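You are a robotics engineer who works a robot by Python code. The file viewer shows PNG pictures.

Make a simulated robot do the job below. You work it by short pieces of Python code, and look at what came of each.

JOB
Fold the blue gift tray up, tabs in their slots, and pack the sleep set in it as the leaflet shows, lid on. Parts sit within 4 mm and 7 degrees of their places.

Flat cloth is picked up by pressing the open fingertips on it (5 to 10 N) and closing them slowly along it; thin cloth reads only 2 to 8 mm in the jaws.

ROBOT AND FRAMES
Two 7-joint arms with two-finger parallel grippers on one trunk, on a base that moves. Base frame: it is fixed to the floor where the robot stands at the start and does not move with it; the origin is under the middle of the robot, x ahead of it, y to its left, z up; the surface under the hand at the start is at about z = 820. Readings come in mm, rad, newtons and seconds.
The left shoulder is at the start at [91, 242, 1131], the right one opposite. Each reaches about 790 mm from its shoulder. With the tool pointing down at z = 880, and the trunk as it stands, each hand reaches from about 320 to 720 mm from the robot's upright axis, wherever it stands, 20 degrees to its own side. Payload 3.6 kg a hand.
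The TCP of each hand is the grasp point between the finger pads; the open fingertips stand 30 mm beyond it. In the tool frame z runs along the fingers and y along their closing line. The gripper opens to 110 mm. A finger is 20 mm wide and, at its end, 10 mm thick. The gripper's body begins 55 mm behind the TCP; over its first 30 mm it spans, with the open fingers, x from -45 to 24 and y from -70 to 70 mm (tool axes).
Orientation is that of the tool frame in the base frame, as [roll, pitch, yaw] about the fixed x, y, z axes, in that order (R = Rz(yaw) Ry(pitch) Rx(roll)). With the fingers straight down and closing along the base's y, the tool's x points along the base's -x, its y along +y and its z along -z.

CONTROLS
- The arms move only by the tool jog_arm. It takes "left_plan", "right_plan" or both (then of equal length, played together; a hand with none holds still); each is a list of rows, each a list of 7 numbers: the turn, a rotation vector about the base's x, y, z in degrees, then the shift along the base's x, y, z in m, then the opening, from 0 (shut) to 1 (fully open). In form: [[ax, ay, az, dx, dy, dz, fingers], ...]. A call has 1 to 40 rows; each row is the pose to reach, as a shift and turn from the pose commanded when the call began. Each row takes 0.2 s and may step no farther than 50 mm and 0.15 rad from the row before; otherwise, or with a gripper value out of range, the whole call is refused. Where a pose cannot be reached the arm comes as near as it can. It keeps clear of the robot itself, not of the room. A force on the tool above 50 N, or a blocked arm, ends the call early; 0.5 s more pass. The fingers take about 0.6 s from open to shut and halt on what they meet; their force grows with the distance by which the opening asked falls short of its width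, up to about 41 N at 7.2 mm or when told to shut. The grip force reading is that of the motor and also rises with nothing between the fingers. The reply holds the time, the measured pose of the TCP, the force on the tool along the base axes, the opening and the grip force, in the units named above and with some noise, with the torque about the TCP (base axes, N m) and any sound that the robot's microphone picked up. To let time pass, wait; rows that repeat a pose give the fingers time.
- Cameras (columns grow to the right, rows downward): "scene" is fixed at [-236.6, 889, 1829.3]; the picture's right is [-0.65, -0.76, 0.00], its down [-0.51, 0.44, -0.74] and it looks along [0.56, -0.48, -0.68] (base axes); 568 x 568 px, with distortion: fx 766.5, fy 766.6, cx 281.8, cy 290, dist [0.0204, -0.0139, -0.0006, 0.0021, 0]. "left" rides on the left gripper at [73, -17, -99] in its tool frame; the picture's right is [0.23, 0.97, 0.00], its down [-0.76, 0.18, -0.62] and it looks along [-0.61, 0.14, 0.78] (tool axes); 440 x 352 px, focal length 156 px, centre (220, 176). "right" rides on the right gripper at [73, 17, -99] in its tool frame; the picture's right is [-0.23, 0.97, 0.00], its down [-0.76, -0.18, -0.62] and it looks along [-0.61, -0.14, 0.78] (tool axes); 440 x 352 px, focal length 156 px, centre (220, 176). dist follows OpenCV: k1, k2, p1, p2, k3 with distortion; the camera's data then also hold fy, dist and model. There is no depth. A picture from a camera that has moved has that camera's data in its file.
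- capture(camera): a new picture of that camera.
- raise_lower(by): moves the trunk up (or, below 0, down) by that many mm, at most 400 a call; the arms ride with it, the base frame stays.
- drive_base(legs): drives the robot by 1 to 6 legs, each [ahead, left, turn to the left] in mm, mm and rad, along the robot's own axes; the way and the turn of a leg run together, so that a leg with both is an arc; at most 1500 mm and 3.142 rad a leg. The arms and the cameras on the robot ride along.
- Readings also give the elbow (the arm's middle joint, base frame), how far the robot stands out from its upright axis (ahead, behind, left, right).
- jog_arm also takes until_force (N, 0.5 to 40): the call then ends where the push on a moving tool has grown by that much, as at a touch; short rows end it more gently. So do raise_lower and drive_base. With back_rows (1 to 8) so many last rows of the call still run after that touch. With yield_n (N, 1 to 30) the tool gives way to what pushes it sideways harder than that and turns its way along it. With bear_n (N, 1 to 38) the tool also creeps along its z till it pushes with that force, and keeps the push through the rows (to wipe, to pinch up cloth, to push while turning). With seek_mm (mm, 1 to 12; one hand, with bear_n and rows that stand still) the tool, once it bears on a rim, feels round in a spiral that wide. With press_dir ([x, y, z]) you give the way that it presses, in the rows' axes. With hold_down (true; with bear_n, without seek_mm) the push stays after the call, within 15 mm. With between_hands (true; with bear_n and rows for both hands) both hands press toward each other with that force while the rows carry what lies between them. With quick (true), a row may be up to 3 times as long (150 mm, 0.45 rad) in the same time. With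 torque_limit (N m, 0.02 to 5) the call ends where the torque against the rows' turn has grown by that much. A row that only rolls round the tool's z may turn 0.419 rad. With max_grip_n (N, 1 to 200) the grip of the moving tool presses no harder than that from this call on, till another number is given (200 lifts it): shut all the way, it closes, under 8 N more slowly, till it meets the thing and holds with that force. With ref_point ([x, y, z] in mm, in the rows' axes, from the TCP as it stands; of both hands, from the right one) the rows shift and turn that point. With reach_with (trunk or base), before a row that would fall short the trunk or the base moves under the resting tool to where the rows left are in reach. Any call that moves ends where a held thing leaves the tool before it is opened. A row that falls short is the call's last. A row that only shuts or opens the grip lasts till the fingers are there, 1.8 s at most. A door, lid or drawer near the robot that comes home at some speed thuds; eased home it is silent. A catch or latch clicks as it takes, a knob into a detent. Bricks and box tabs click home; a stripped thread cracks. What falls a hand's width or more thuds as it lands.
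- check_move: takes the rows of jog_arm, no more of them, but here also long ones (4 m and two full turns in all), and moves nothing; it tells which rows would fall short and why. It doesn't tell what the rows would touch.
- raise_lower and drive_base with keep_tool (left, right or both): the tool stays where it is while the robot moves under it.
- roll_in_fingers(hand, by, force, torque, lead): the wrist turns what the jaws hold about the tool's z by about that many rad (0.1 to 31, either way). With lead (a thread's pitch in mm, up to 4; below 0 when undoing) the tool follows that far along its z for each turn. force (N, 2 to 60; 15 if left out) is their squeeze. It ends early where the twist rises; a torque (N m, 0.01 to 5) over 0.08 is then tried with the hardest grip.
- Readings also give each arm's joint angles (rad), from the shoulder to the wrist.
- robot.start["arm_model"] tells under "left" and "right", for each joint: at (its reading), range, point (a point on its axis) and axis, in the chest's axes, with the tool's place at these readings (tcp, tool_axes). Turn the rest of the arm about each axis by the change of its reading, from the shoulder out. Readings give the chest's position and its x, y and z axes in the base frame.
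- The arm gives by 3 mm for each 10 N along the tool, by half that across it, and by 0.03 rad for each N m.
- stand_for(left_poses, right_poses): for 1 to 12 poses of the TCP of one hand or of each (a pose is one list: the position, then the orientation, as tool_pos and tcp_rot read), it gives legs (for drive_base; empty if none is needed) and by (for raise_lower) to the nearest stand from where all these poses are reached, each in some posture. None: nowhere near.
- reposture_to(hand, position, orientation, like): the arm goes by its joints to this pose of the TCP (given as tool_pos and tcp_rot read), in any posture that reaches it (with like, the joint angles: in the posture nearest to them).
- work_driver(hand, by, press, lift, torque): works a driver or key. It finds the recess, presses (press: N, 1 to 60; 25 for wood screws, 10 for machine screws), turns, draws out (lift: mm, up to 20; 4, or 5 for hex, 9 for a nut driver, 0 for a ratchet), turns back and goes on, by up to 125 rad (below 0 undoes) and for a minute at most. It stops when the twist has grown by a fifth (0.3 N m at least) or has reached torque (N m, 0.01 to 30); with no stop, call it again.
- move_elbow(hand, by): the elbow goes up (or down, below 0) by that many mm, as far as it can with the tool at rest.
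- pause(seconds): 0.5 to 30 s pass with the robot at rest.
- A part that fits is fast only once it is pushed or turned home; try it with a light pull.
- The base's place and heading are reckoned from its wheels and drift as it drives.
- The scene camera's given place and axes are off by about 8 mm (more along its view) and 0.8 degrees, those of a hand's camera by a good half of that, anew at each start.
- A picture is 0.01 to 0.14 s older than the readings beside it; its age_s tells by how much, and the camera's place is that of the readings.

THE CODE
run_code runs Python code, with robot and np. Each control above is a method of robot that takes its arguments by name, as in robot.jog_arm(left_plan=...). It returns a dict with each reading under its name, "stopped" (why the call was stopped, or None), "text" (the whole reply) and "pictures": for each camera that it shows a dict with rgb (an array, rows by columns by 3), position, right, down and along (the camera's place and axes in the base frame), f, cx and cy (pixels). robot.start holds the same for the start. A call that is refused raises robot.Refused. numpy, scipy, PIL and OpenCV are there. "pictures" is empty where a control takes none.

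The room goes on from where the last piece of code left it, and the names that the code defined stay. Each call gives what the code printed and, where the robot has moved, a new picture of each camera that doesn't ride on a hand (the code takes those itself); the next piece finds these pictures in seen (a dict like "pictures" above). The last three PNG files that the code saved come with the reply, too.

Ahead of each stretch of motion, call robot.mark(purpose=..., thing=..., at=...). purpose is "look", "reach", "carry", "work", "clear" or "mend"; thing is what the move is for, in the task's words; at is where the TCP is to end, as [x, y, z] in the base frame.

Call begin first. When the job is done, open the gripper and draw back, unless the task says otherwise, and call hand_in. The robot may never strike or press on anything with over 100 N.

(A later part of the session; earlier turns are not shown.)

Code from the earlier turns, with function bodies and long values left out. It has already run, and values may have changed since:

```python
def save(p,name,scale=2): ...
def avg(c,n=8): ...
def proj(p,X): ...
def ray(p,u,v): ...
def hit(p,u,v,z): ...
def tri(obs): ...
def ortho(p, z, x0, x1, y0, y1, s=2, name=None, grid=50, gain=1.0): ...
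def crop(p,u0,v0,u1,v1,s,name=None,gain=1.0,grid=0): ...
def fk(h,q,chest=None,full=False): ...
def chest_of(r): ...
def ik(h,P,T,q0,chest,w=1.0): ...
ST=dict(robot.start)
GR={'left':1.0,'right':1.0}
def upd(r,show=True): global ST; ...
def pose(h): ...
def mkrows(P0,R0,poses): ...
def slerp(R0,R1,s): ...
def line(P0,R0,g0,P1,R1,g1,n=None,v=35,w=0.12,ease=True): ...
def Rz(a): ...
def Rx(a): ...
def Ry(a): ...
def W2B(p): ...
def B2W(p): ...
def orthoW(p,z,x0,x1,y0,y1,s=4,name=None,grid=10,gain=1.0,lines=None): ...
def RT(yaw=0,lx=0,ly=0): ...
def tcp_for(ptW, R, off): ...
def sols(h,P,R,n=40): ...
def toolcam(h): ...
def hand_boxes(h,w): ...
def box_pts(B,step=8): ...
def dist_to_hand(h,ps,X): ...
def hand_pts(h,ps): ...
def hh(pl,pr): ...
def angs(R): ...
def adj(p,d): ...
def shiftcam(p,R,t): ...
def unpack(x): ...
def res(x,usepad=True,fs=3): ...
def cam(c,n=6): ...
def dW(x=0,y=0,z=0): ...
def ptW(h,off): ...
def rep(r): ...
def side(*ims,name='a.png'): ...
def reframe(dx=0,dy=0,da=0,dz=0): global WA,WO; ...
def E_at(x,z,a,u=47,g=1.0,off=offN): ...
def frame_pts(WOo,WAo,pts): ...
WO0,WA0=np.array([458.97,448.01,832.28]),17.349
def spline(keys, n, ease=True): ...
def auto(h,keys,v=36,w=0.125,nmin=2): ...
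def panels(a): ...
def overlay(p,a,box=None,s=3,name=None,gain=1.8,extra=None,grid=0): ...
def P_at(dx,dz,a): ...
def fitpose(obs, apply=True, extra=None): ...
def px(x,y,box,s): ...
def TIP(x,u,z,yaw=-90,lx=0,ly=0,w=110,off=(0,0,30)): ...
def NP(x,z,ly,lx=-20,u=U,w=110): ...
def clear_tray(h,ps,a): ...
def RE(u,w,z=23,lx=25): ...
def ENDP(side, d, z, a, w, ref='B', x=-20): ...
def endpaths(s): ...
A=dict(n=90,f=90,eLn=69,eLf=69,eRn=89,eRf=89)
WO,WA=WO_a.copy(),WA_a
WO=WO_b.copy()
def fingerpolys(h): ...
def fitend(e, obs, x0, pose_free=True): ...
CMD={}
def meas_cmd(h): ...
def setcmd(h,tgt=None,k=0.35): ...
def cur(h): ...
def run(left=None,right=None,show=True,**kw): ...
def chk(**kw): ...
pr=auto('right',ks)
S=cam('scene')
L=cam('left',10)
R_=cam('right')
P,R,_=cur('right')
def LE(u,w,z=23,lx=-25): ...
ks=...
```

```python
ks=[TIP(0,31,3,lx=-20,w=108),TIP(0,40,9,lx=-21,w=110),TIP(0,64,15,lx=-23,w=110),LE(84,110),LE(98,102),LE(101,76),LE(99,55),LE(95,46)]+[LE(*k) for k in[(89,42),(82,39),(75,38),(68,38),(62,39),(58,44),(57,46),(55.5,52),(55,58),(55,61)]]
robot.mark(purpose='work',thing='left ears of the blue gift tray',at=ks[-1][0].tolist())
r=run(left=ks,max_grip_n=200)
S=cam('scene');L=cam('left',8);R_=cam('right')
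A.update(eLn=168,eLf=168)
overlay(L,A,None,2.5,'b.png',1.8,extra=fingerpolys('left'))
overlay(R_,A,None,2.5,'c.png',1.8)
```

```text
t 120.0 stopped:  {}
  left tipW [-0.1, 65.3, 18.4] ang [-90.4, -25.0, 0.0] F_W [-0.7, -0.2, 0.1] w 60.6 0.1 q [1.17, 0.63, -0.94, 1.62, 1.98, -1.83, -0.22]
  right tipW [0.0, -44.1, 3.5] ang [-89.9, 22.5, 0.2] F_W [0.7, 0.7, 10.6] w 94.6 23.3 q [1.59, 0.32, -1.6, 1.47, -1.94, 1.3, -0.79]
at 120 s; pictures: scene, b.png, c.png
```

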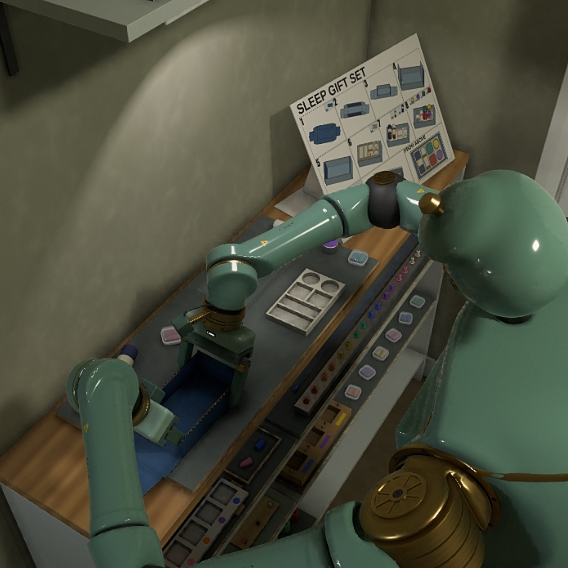

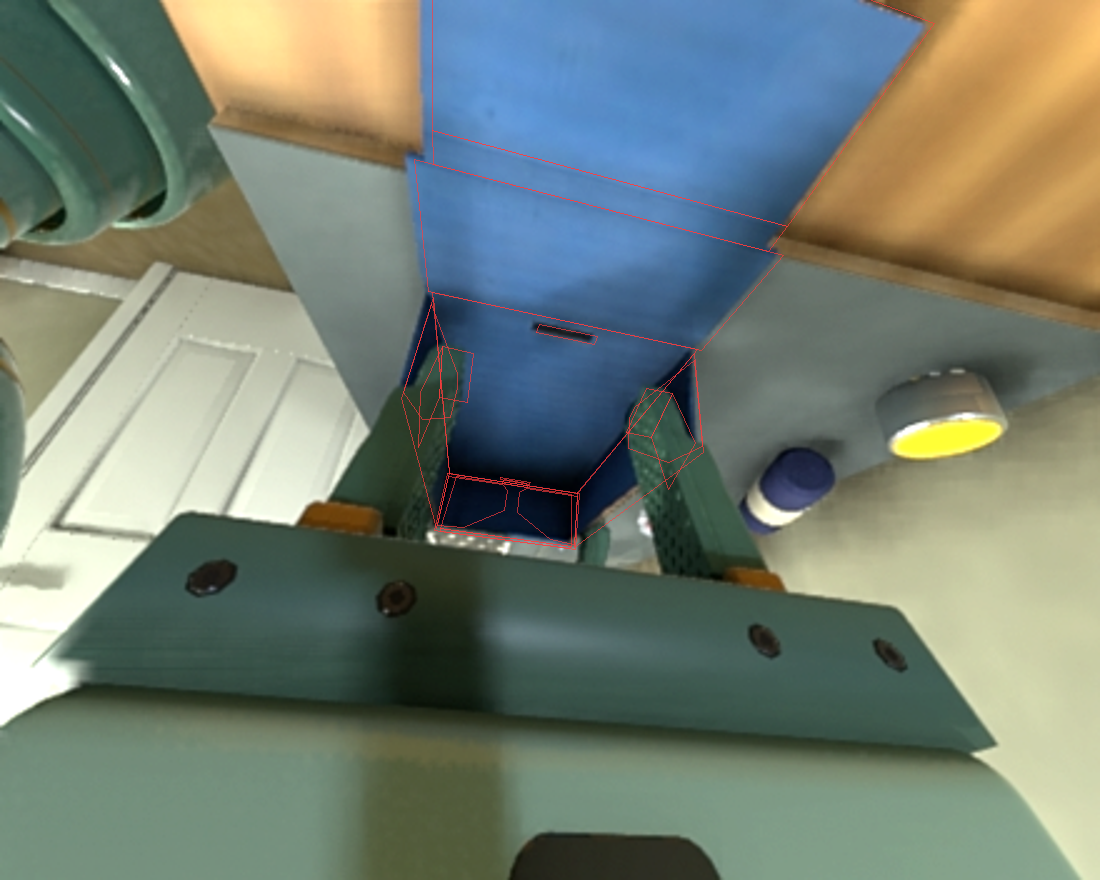

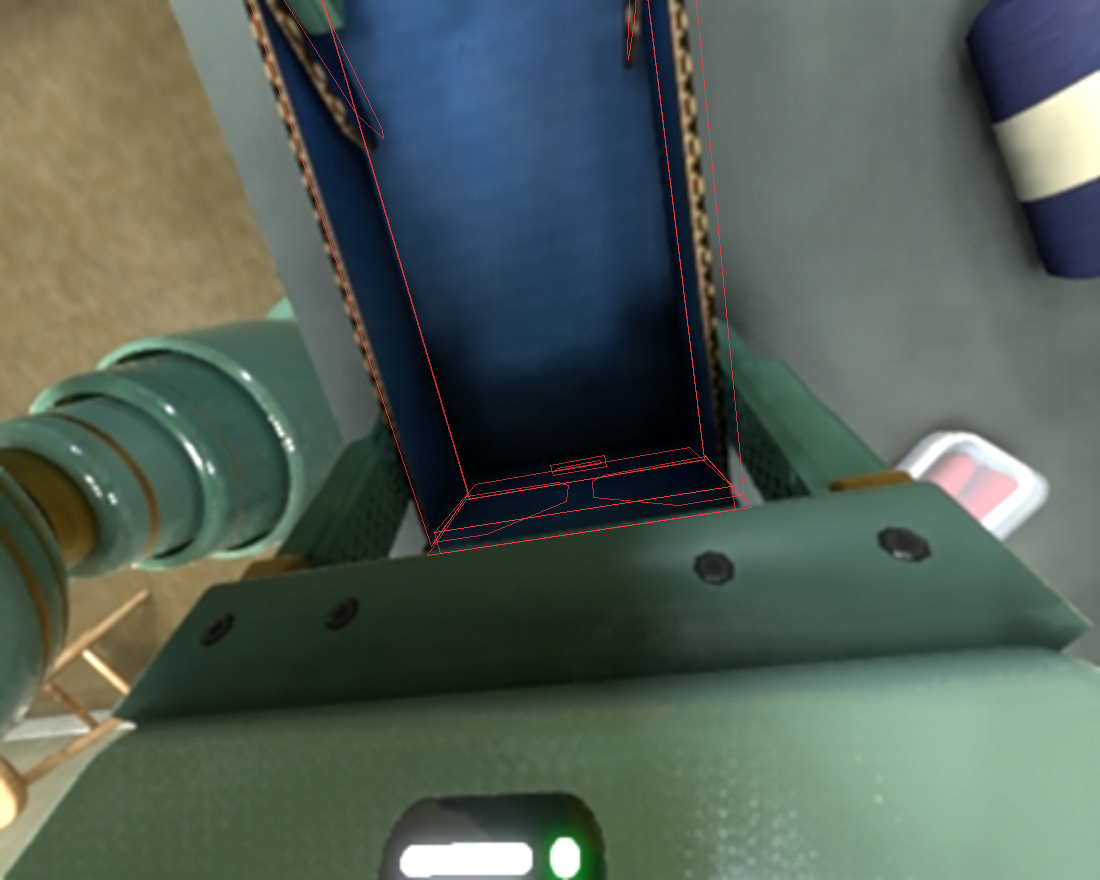

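```python
reframe(-1.2,0,0)
A.update(eLn=89,eLf=89)
WO_a=WO.copy();SH=-25
k0=[LE(56,47),LE(63,32),LE(76,22),LE(93,16,z=28)]
reframe(0,SH,0)
k1=TIP(-8,160,46,yaw=-55,lx=-25,w=4);k2=ENDP(1,181,38,25,0);k3=ENDP(1,174,10,25,0)
WO=WO_a.copy()
save_=CMD['left'],GR['left'];CMD['left']=k0[-1][:2];GR['left']=k0[-1][2]
pl=k0+auto('left',[k1,k2,k3]);CMD['left'],GR['left']=save_
n=len(pl);print(n)
PRc,RRc=CMD['right'];PRm=pose('right')[0];print((PRm-PRc)@Rz(WA))
pr=[]
for i in range(1,n+1):
    z=np.clip((i-9)/6,0,1);z=z*z*(3-2*z)
    s=np.clip((i-12)/(n-15),0,1);s=s*s*(3-2*s)
    pr.append((PRc+dW(0,SH*s,22.5*z),RRc,0.7))
for a,b in zip(pr,pl):
    d=(a[0]-PRc)@Rz(WA);WO=WO_a+(a[0]-PRc)-[0,0,min(5,d[2])]
    print(d.round(0),clear_tray('left',[b],A),hh(b,a),end=' | ');WO=WO_a.copy()
chk(left=pl,right=pr)
```

```text
29
[0.72492922 0.73059925 5.40806767]
[0. 0. 0.] [0.0] 63.0 | [0. 0. 0.] [0.0] 69.3 | [0. 0. 0.] [0.0] 81.2 | [0. 0. 0.] [11.8] 95.6 | [0. 0. 0.] [13.7] 97.1 | [0. 0. 0.] [16.0] 98.8 | [0. 0. 0.] [19.0] 100.5 | [0. 0. 0.] [22.6] 102.1 | [0. 0. 0.] [26.3] 103.6 | [0. 0. 2.] [30.3] 104.9 | [0. 0. 6.] [34.0] 105.7 | [ 0.  0. 11.] [33.0] 105.7 | [ 0. -0. 17.] [30.8] 105.1 | [ 0. -1. 21.] [29.3] 105.2 | [-0. -3. 22.] [25.1] 105.8 | [-0. -5. 22.] [22.7] 107.2 | [-0. -7. 22.] [21.5] 110.1 | [  0. -10.  22.] [21.9] 115.0 | [  0. -12.  22.] [22.9] 121.7 | [  0. -15.  22.] [23.9] 129.6 | [  0. -18.  22.] [25.1] 137.5 | [  0. -20.  22.] [25.8] 145.0 | [  0. -22.  22.] [25.9] 151.4 | [ -0. -24.  22.] [25.6] 156.2 | [ -0. -25.  22.] [24.6] 159.0 | [  0. -25.  22.] [22.4] 159.9 | [  0. -25.  22.] [14.9] 159.7 | [  0. -25.  22.] [7.7] 159.9 | [  0. -25.  22.] [8.0] 160.4 | every row is in reach
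at 120 s; pictures: scene
```

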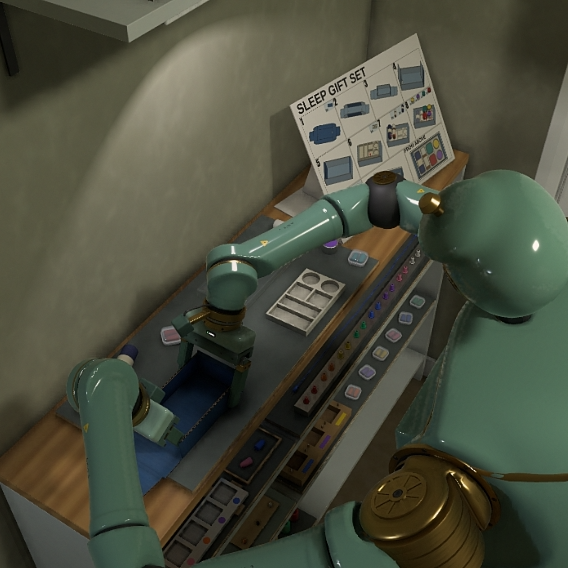

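```python
robot.mark(purpose='reach',thing='left end wall of the blue gift tray',at=pl[-1][0].tolist())
r=run(left=pl,right=pr)
d=(pose('right')[0]-PRm)@Rz(WA);print(d)
reframe(0,SH,0);WO_b=WO.copy()
S=cam('scene');L=cam('left');R_=cam('right')
WO=WO_b+[0,0,17]
overlay(S,A,(60,320,300,560),4,'a.png',1.5)
overlay(L,A,(0,0,330,264),3.3,'b.png',1.5,extra=fingerpolys('left'),grid=20);overlay(R_,A,None,2.5,'c.png',1.5)
WO=WO_b.copy()
```

```text
t 126.9 stopped:  {}
  left tipW [-19.2, 160.5, 6.3] ang [-0.3, -25.0, 0.1] F_W [0.5, -0.2, 0.0] w 0.1 31.8 q [1.24, 0.92, -1.13, 1.66, 2.1, -1.61, 1.07]
  right tipW [0.9, -70.5, 20.5] ang [-89.9, 22.1, 0.2] F_W [0.3, -0.5, -0.5] w 94.9 22.9 q [1.62, 0.4, -1.6, 1.54, -1.92, 1.33, -0.8]
[ -0.29957874 -26.19618775  17.1       ]
at 127 s; pictures: scene, a.png, b.png, c.png
```

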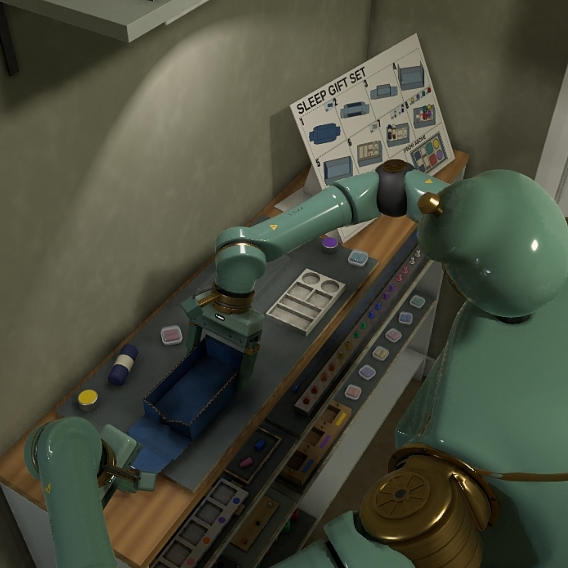

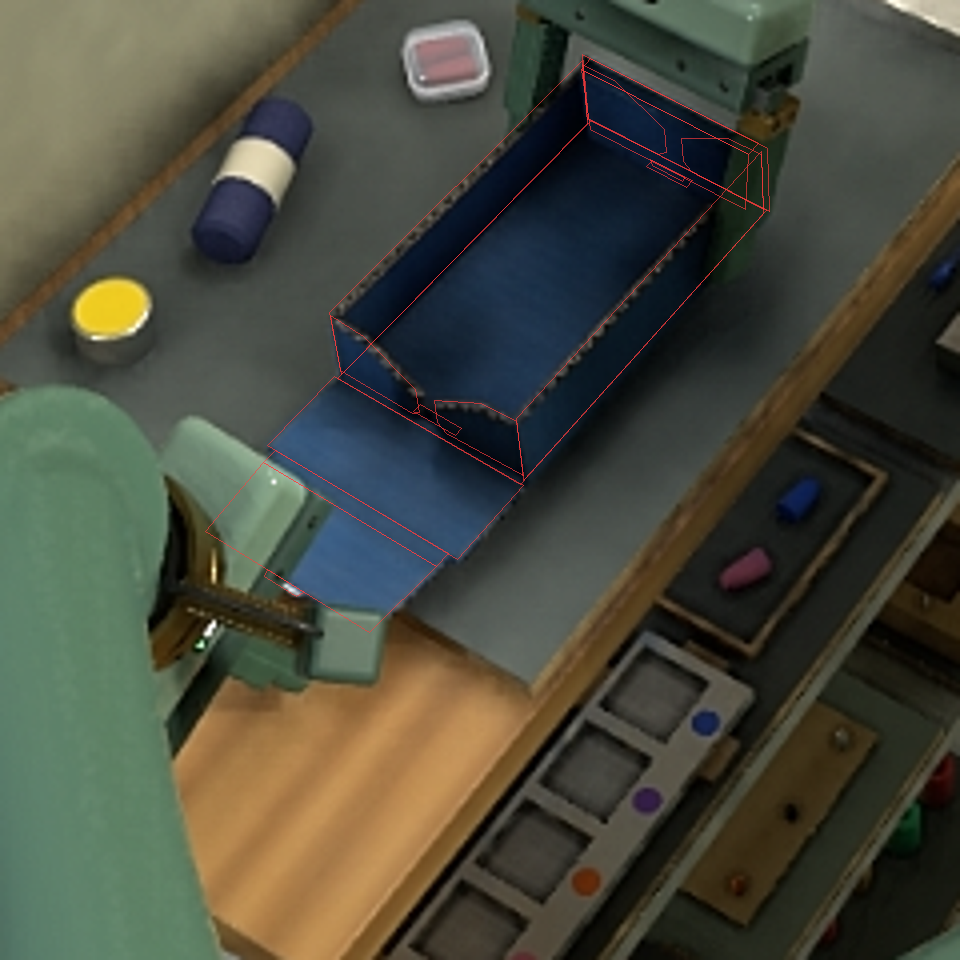

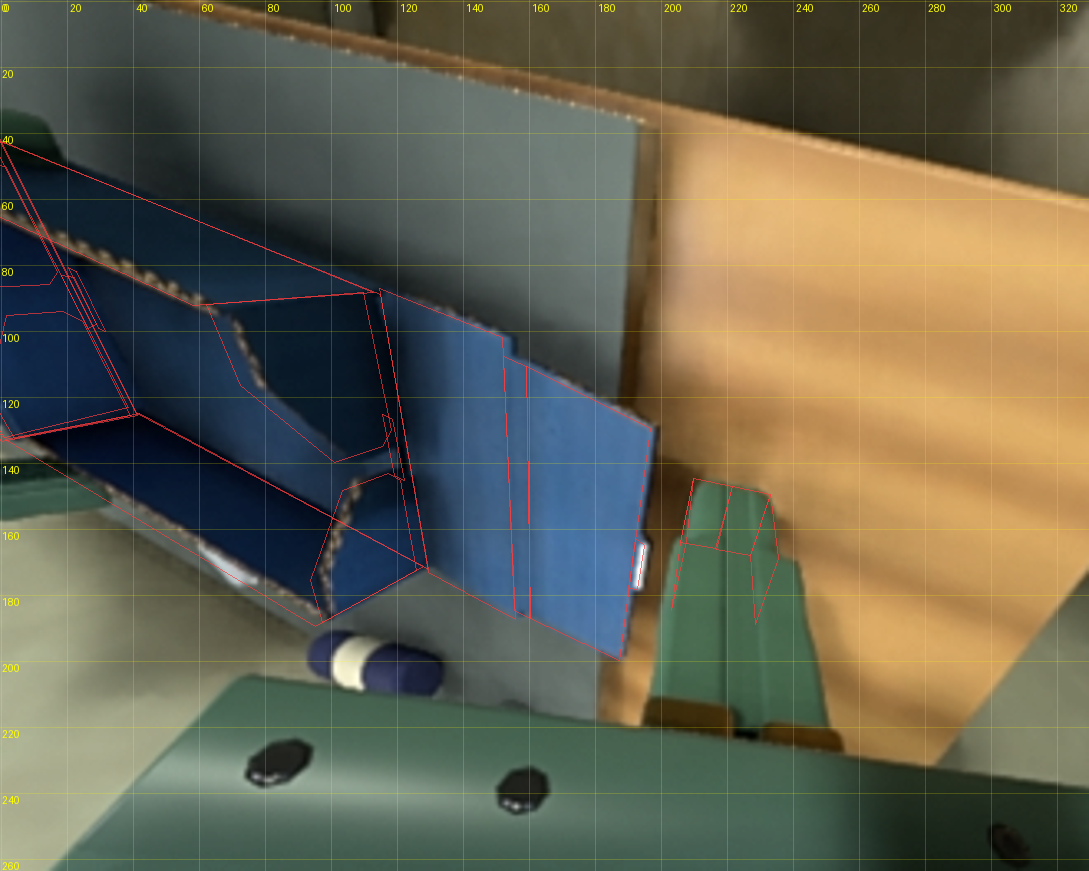

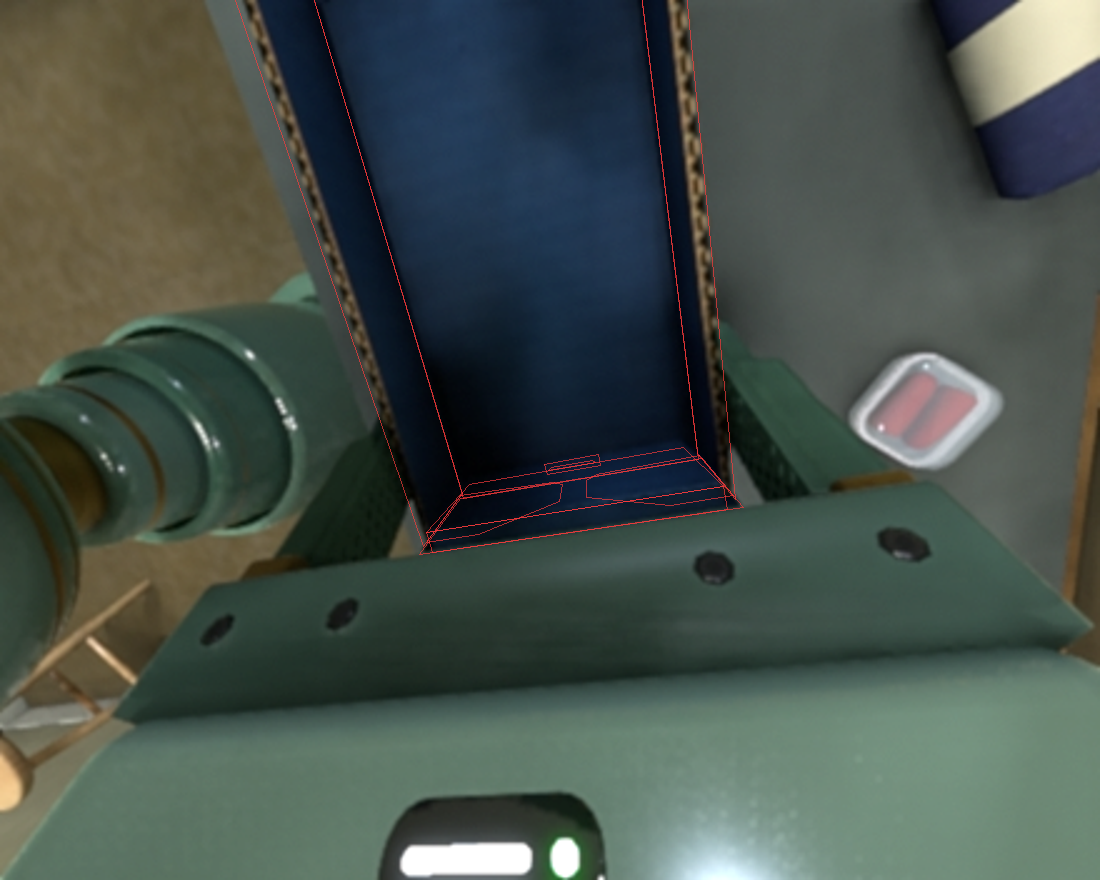

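```python
reframe(0.6,0.6,0)
up,over,down=endpaths(1)
keys=[ENDP(1,*k) for k in[(167,7.5,25,0),(163,7.5,25,0),(162,8,25,0),(161,9,25,0),(160,10.5,25,0),(159,13.5,25,0),(157,19,25,0),(154.3,25,25,4),(151,30.7,25,8),(145,39,25,16)]]+up[3:]
P1,R1=CMD['right']
zs=[0,0,-4,-11,-17.5,-21]+[-22]*(len(keys)-6)
pr=[(P1+[0,0,z],R1,0.7) for z in zs]
robot.mark(purpose='work',thing='left end wall of the blue gift tray',at=keys[-1][0].tolist())
r=run(left=keys,right=pr)
S=cam('scene');L=cam('left');R_=cam('right')
A['L']=(80,15,15)
overlay(S,A,(100,320,260,480),6,'a.png',1.5)
overlay(L,A,(40,40,280,260),4,'c.png',1.9,extra=fingerpolys('left'),grid=20)
```

```text
t 130.7 stopped:  {}
  left tipW [-20.3, 105.7, 59.2] ang [0.0, -19.0, -0.2] F_W [0.7, 1.1, 0.6] w 29.8 0.0 q [1.45, 0.76, -1.24, 1.76, 2.1, -1.74, 1.46]
  right tipW [-0.1, -45.5, 3.1] ang [-89.7, 22.3, 0.3] F_W [-0.6, -1.9, 12.0] w 94.6 22.9 q [1.59, 0.39, -1.6, 1.52, -1.93, 1.3, -0.81]
at 131 s; pictures: scene, a.png, c.png
```

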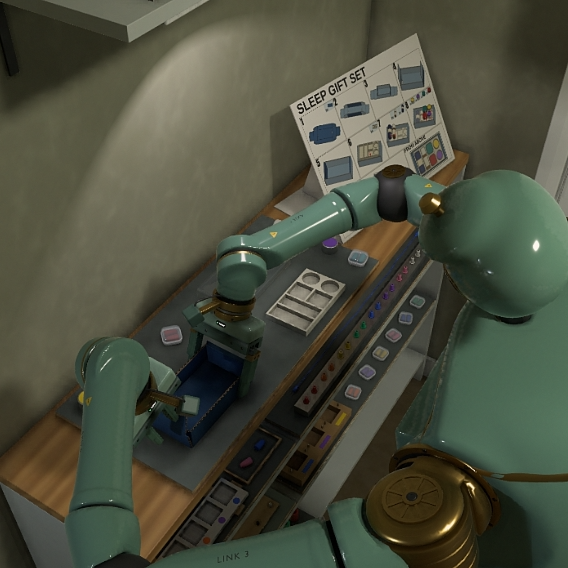

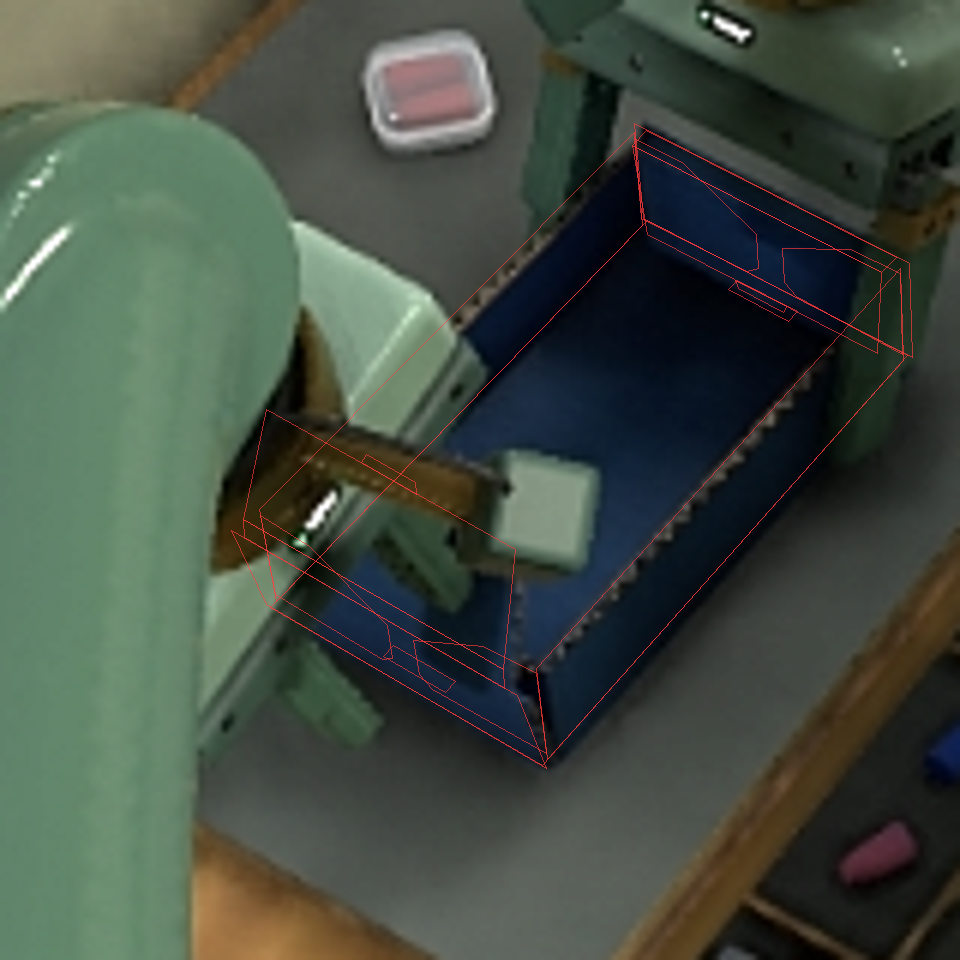

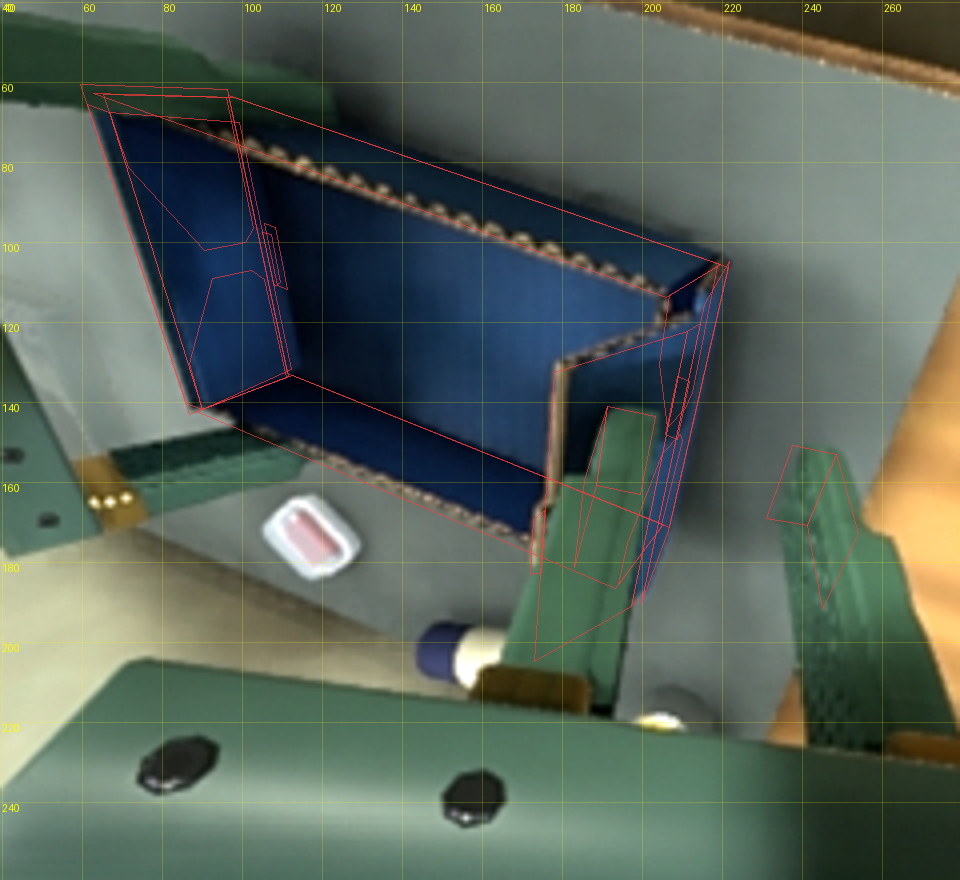

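```python
ps=over+[down[0]]+[ENDP(1,*k,'E') for k in[(60.5,21,4,26),(64,16.5,2,22),(68.5,15,0,17),(72.5,15.5,0,13)]]+[ENDP(1,79.8,16,0,7,'C'),ENDP(1,79.8,16,0,5,'C')]
print([hh(p,(*pose('right'),94.7/110)) for p in ps])
robot.mark(purpose='work',thing='left end flap and its tab',at=ps[-1][0].tolist())
r=run(left=ps,max_grip_n=20)
S=cam('scene');L=cam('left');R_=cam('right')
A['L']=(90,90,90)
overlay(L,A,(60,40,300,260),4,'c.png',2.2,extra=fingerpolys('left'),grid=20)
crop(R_,60,0,360,240,3,'b.png',2.0)
```

```text
[51.4, 38.6, 26.1, 19.4, 14.2, 10.9, 13.4, 17.9, 17.8, 19.9, 20.5, 20.5]
t 133.2 stopped:  {}
  left tipW [-20.6, 73.6, 17.2] ang [-0.3, -1.2, -0.1] F_W [-0.0, -6.4, 7.4] w 16.8 18.7 q [1.53, 0.52, -1.44, 1.67, 2.0, -1.93, 1.72]
  right tipW [-0.0, -44.9, 3.0] ang [-90.0, 22.6, 0.0] F_W [0.4, 1.4, 9.9] w 94.7 23.6 q [1.58, 0.39, -1.6, 1.52, -1.93, 1.3, -0.81]
at 133 s; pictures: scene, c.png, b.png
```

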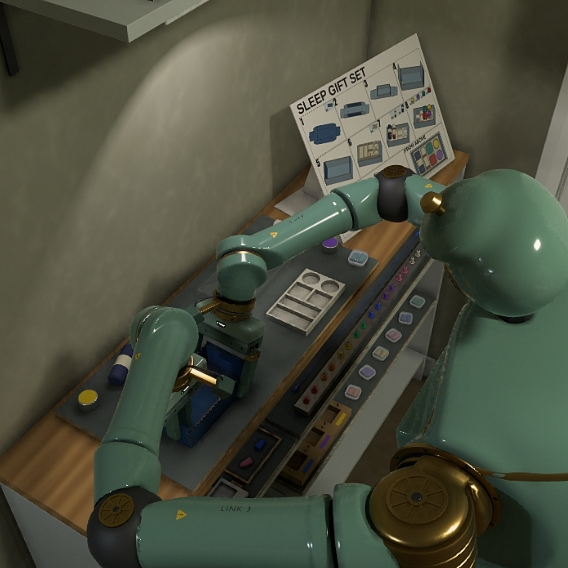

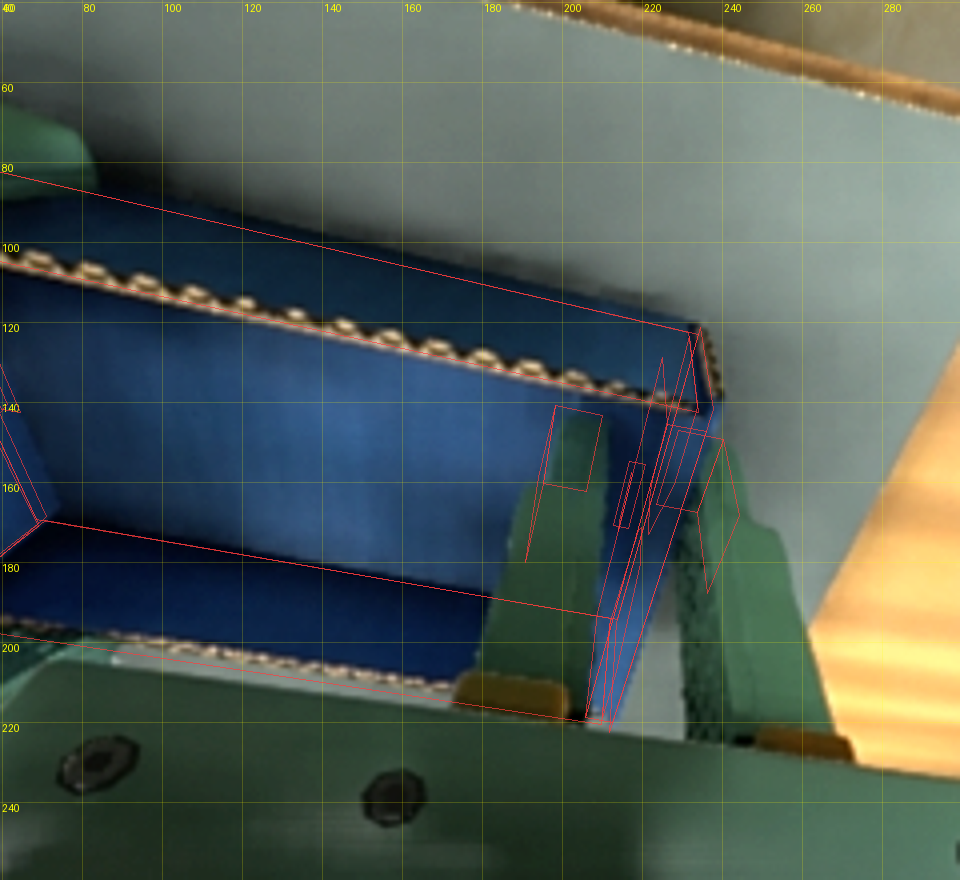

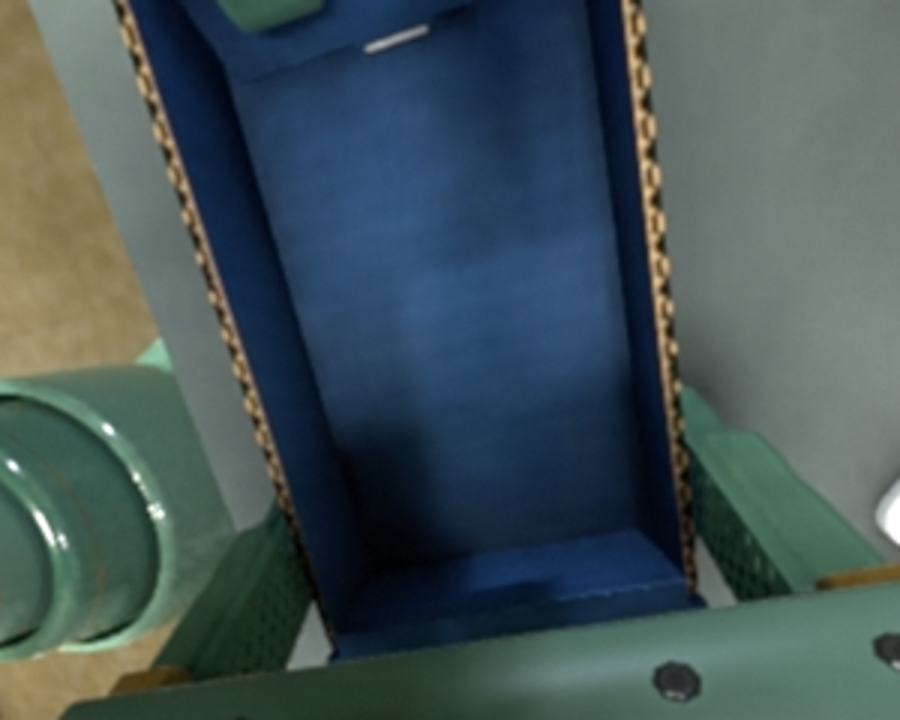

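```python
ps=[ENDP(1,79.3,18,0,9,'C'),ENDP(1,79.3,20,0,7,'C'),ENDP(1,79.3,20.5,0,5,'C'),ENDP(1,79.3,20.5,0,5,'C')]
r=run(left=ps,max_grip_n=22)
R_=cam('right');crop(R_,120,0,240,60,8,'a.png',2.2)
if ST['left_width']<10.3 and 'heard' not in r:
    ps=[ENDP(1,79.3,z,0,5.5,'C') for z in(17,14,11,8,8)]
    robot.mark(purpose='work',thing='left tab into its slot',at=ps[-1][0].tolist())
    r=run(left=ps,max_grip_n=12)
    R_=cam('right');crop(R_,120,0,240,60,8,'b.png',2.2)
```

```text
t 134.1 stopped:  {}
  left tipW [-19.1, 76.3, 19.6] ang [-0.1, -0.6, 0.0] F_W [0.3, -9.5, -1.2] w 16.6 19.8 q [1.54, 0.52, -1.45, 1.68, 2.01, -1.94, 1.73]
  right tipW [0.4, -42.8, 4.8] ang [-89.9, 22.7, 0.2] F_W [-0.7, 5.3, 11.6] w 94.5 23.4 q [1.58, 0.39, -1.6, 1.52, -1.93, 1.29, -0.81]
at 134 s; pictures: scene, a.png
```

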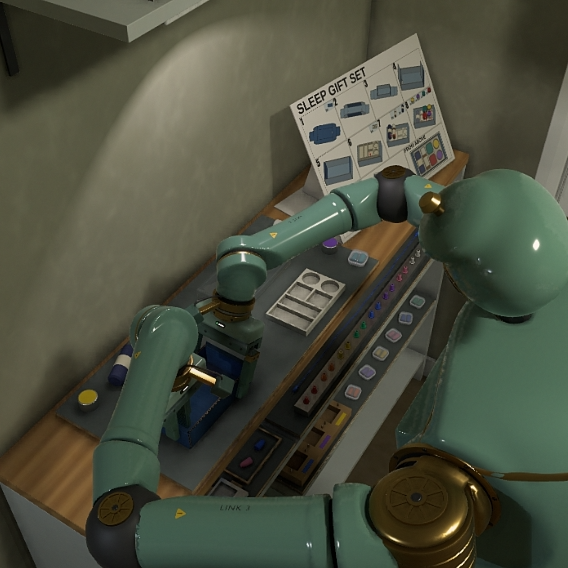

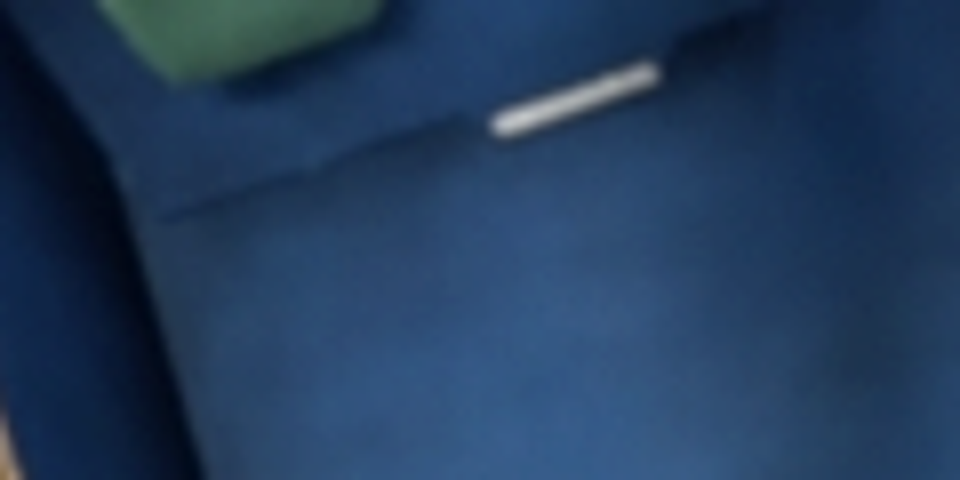

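```python
ps=[ENDP(1,79.3,22.5,0,5,'C'),ENDP(1,79.3,24,0,5,'C'),ENDP(1,79.3,24,0,5,'C')]
r=run(left=ps,max_grip_n=31)
R_=cam('right');crop(R_,120,0,240,60,8,'a.png',2.2)
L=cam('left');overlay(L,A,(140,90,280,230),6,'c.png',2.2,extra=fingerpolys('left'),grid=20)
```

```text
t 134.8 stopped:  {}
  left tipW [-20.4, 75.8, 23.7] ang [-0.0, -0.7, 0.2] F_W [2.0, -5.4, -2.4] w 15.4 32.1 q [1.55, 0.52, -1.45, 1.68, 2.02, -1.94, 1.74]
  right tipW [0.3, -42.6, 5.3] ang [-89.8, 23.1, 0.3] F_W [-1.7, 6.2, 12.9] w 94.8 22.8 q [1.58, 0.4, -1.6, 1.52, -1.93, 1.29, -0.81]
at 135 s; pictures: scene, a.png, c.png
```

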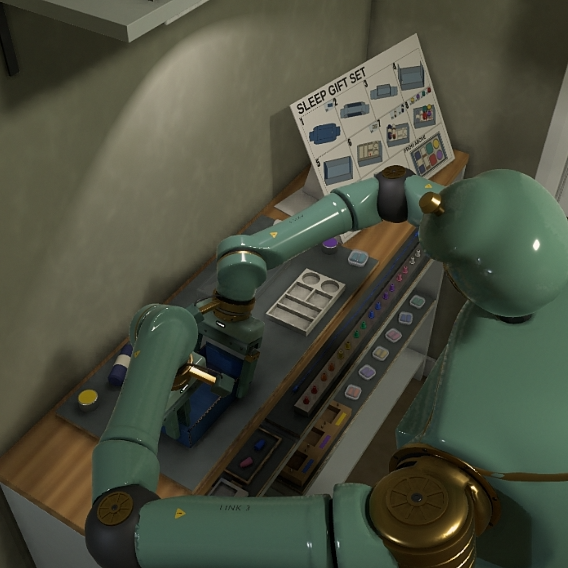

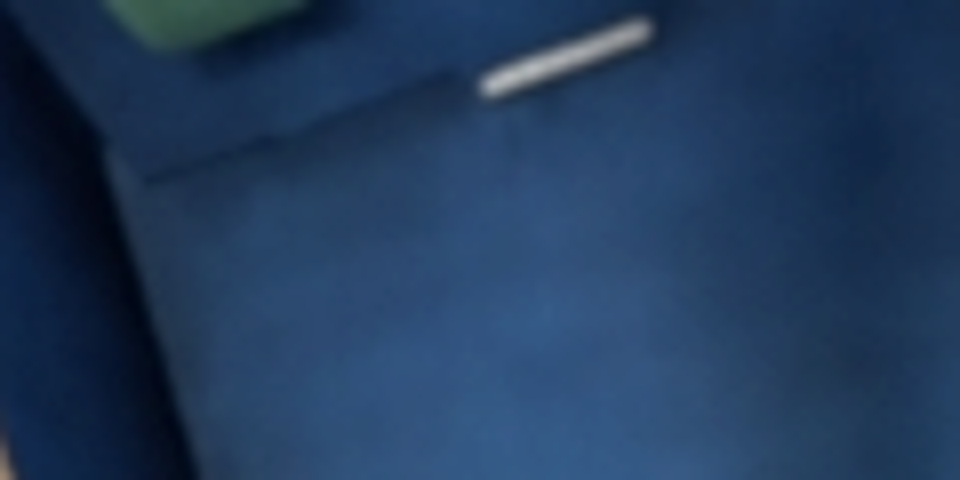

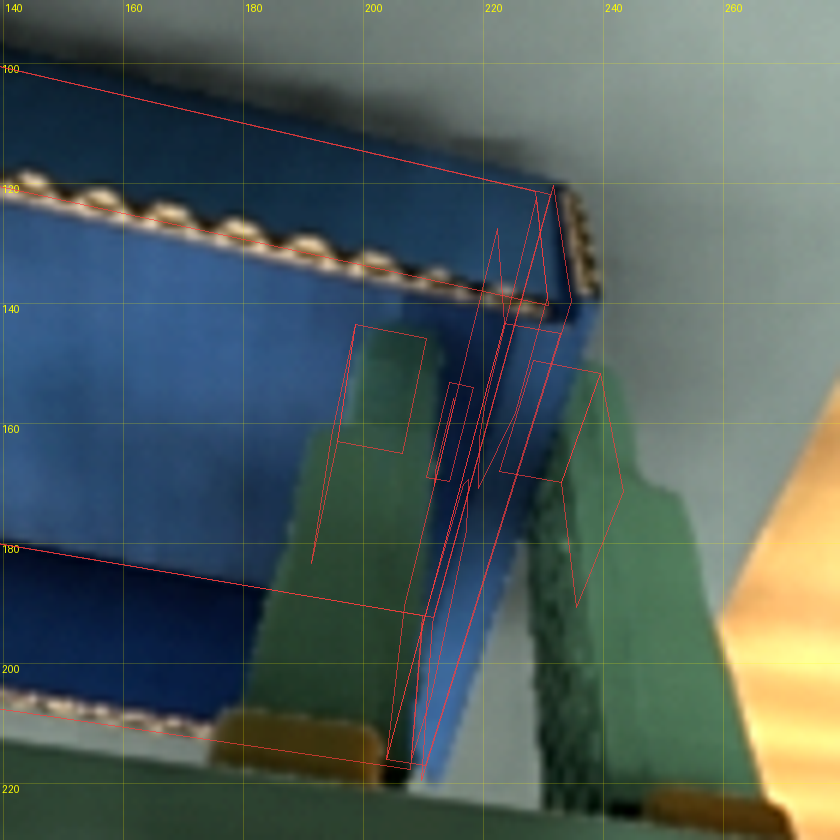

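```python
ps=[ENDP(1,80.3,21.5,3.5,5,'C'),ENDP(1,81.7,20,7,5,'C'),ENDP(1,83,19.5,10,5,'C'),ENDP(1,83,19.5,10,5,'C')]
robot.mark(purpose='work',thing='left tab into its slot',at=ps[-1][0].tolist())
r=run(left=ps,max_grip_n=22)
R_=cam('right');crop(R_,120,0,240,60,8,'a.png',2.2)
L=cam('left');overlay(L,A,(140,90,280,230),6,'c.png',2.2,extra=fingerpolys('left'),grid=20)
```

```text
t 135.9 stopped:  {}
  left tipW [-19.8, 79.7, 20.3] ang [0.0, -9.1, -0.1] F_W [-0.5, -10.6, 0.2] w 11.2 19.1 q [1.46, 0.61, -1.35, 1.71, 1.98, -1.82, 1.61]
  right tipW [0.3, -42.2, 4.5] ang [-89.9, 22.8, 0.2] F_W [-0.6, 8.1, 10.5] w 94.4 23.0 q [1.58, 0.39, -1.6, 1.52, -1.93, 1.3, -0.81]
at 136 s; pictures: scene, a.png, c.png
```

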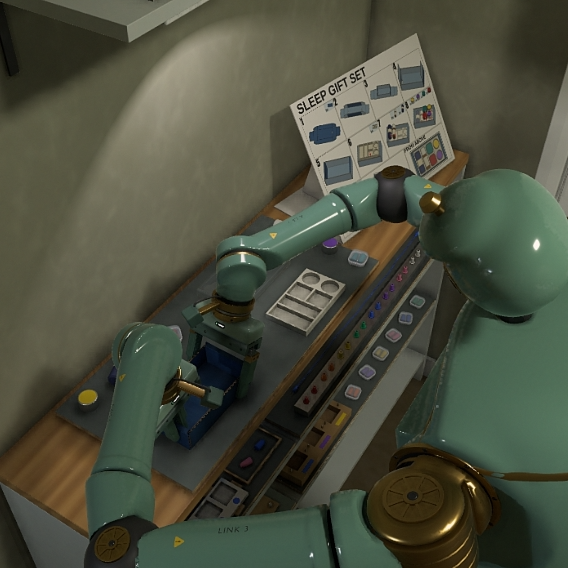

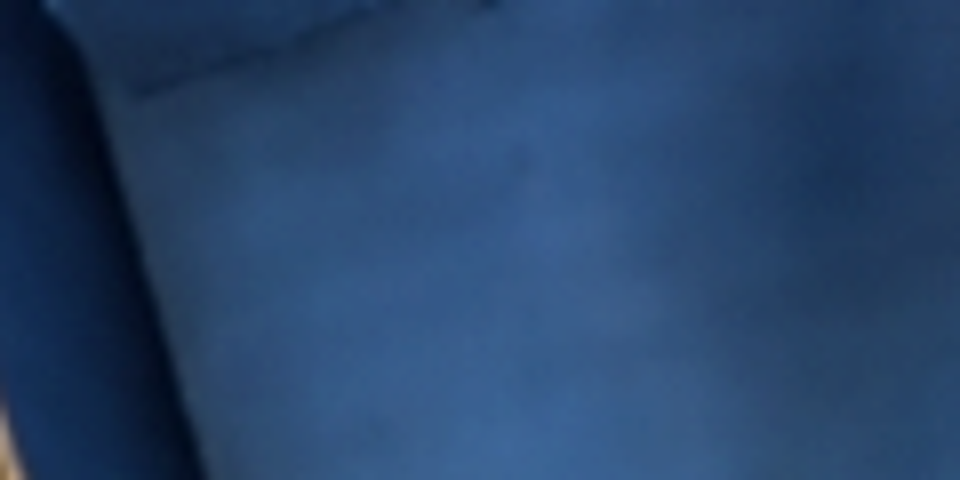

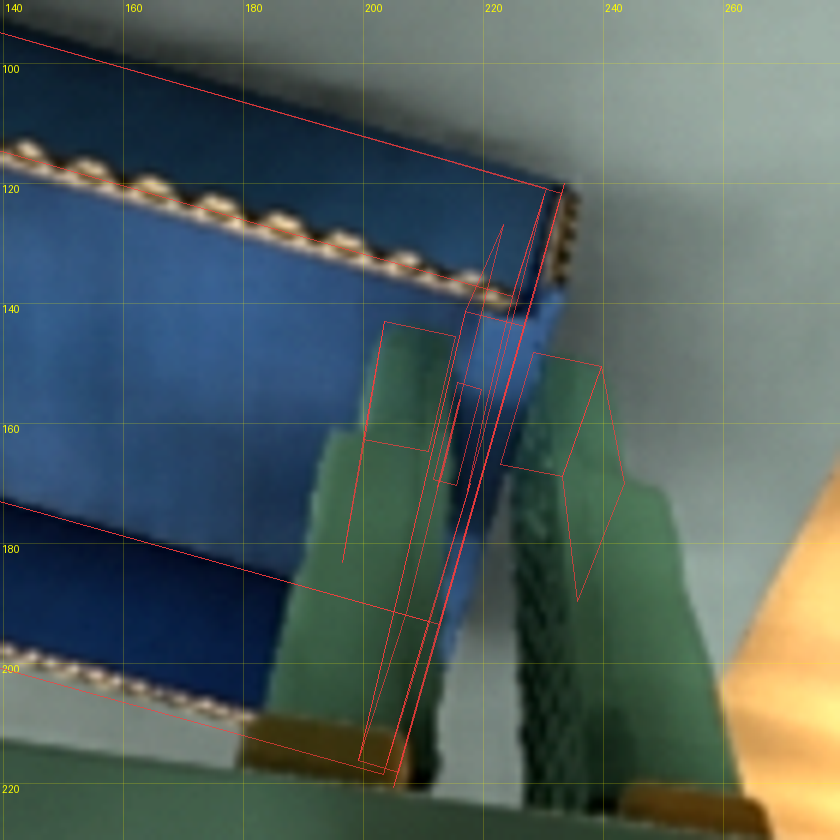

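```python
for uv in[(120+130/8-.5,97/8-.5),(120+380/8-.5,0),(120+490/8-.5,0)]:
    for z in(0,3):
        print(uv,z,B2W(hit(R_,uv[0],uv[1],WO[2]+z)).round(1))
print('right end corner',[B2W(hit(R_,*uv,WO[2]+2)).round(1) for uv in[(60+637/3-.5,531/3-.5)]])
overlay(R_,A,(100,0,300,230),4.5,'a.png',2.0)
```

```text
(135.75, 11.625) 0 [-42.7  74.7   0. ]
(135.75, 11.625) 3 [-41.5  72.5   3. ]
(167.0, 0) 0 [-17.   74.6   0. ]
(167.0, 0) 3 [-16.3  72.5   3. ]
(180.75, 0) 0 [-7.  71.8  0. ]
(180.75, 0) 3 [-6.6 69.7  3. ]
right end corner [array([ 39.4, -73. ,   2. ])]
at 136 s; pictures: a.png
```

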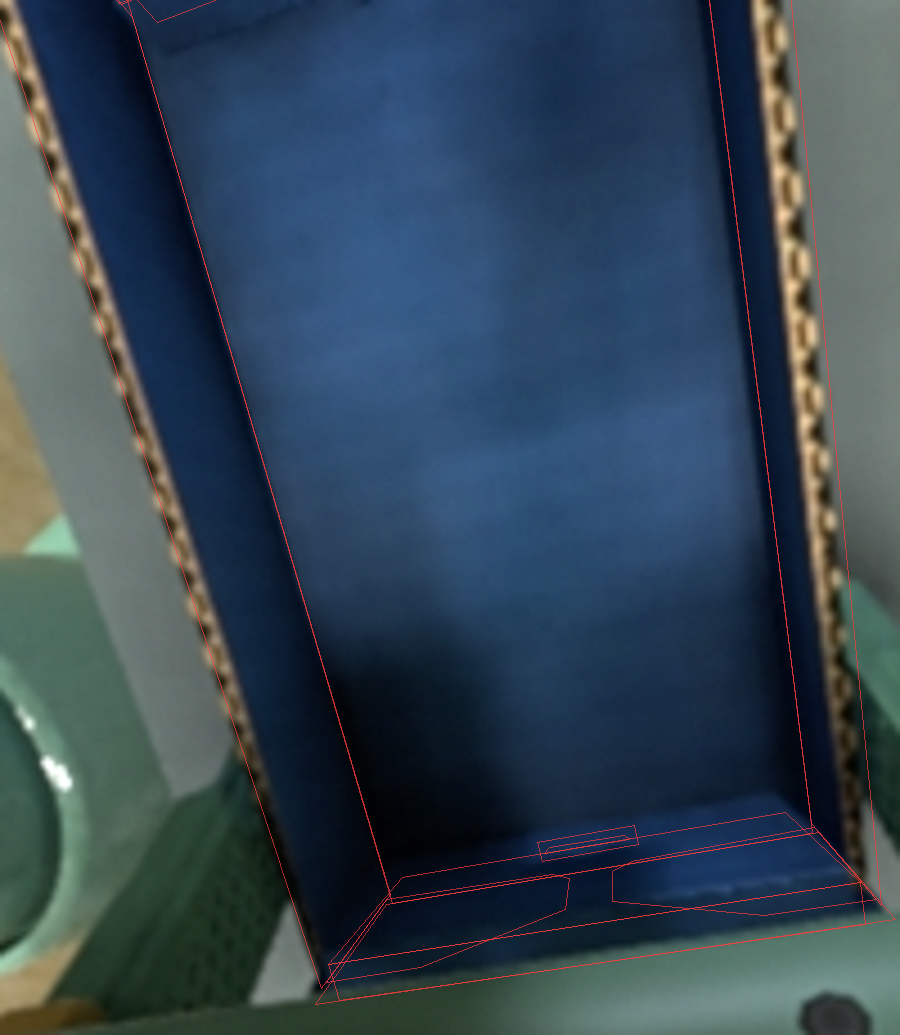

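```python
ps=[ENDP(1,78.3,20.8,7,14,'E'),ENDP(1,79.3,21,3.5,15,'E'),ENDP(1,80.3,21,0,15,'E'),ENDP(1,80.3,21,0,15,'E')]
r=run(left=ps,max_grip_n=22)
R_=cam('right');crop(R_,120,0,240,60,8,'a.png',2.2)
L=cam('left');overlay(L,A,(140,90,280,230),6,'c.png',2.2,extra=fingerpolys('left'),grid=20)
```

```text
t 137.6 stopped:  {}
  left tipW [-19.8, 84.4, 20.4] ang [-0.1, -0.0, 0.1] F_W [-1.3, -8.0, -3.5] w 16.0 4.3 q [1.55, 0.54, -1.46, 1.68, 2.01, -1.94, 1.73]
  right tipW [-1.0, -41.5, 4.1] ang [-90.0, 22.9, 0.0] F_W [-0.5, 7.9, 11.8] w 94.4 23.4 q [1.58, 0.39, -1.6, 1.52, -1.93, 1.29, -0.8]
at 138 s; pictures: scene, a.png, c.png
```

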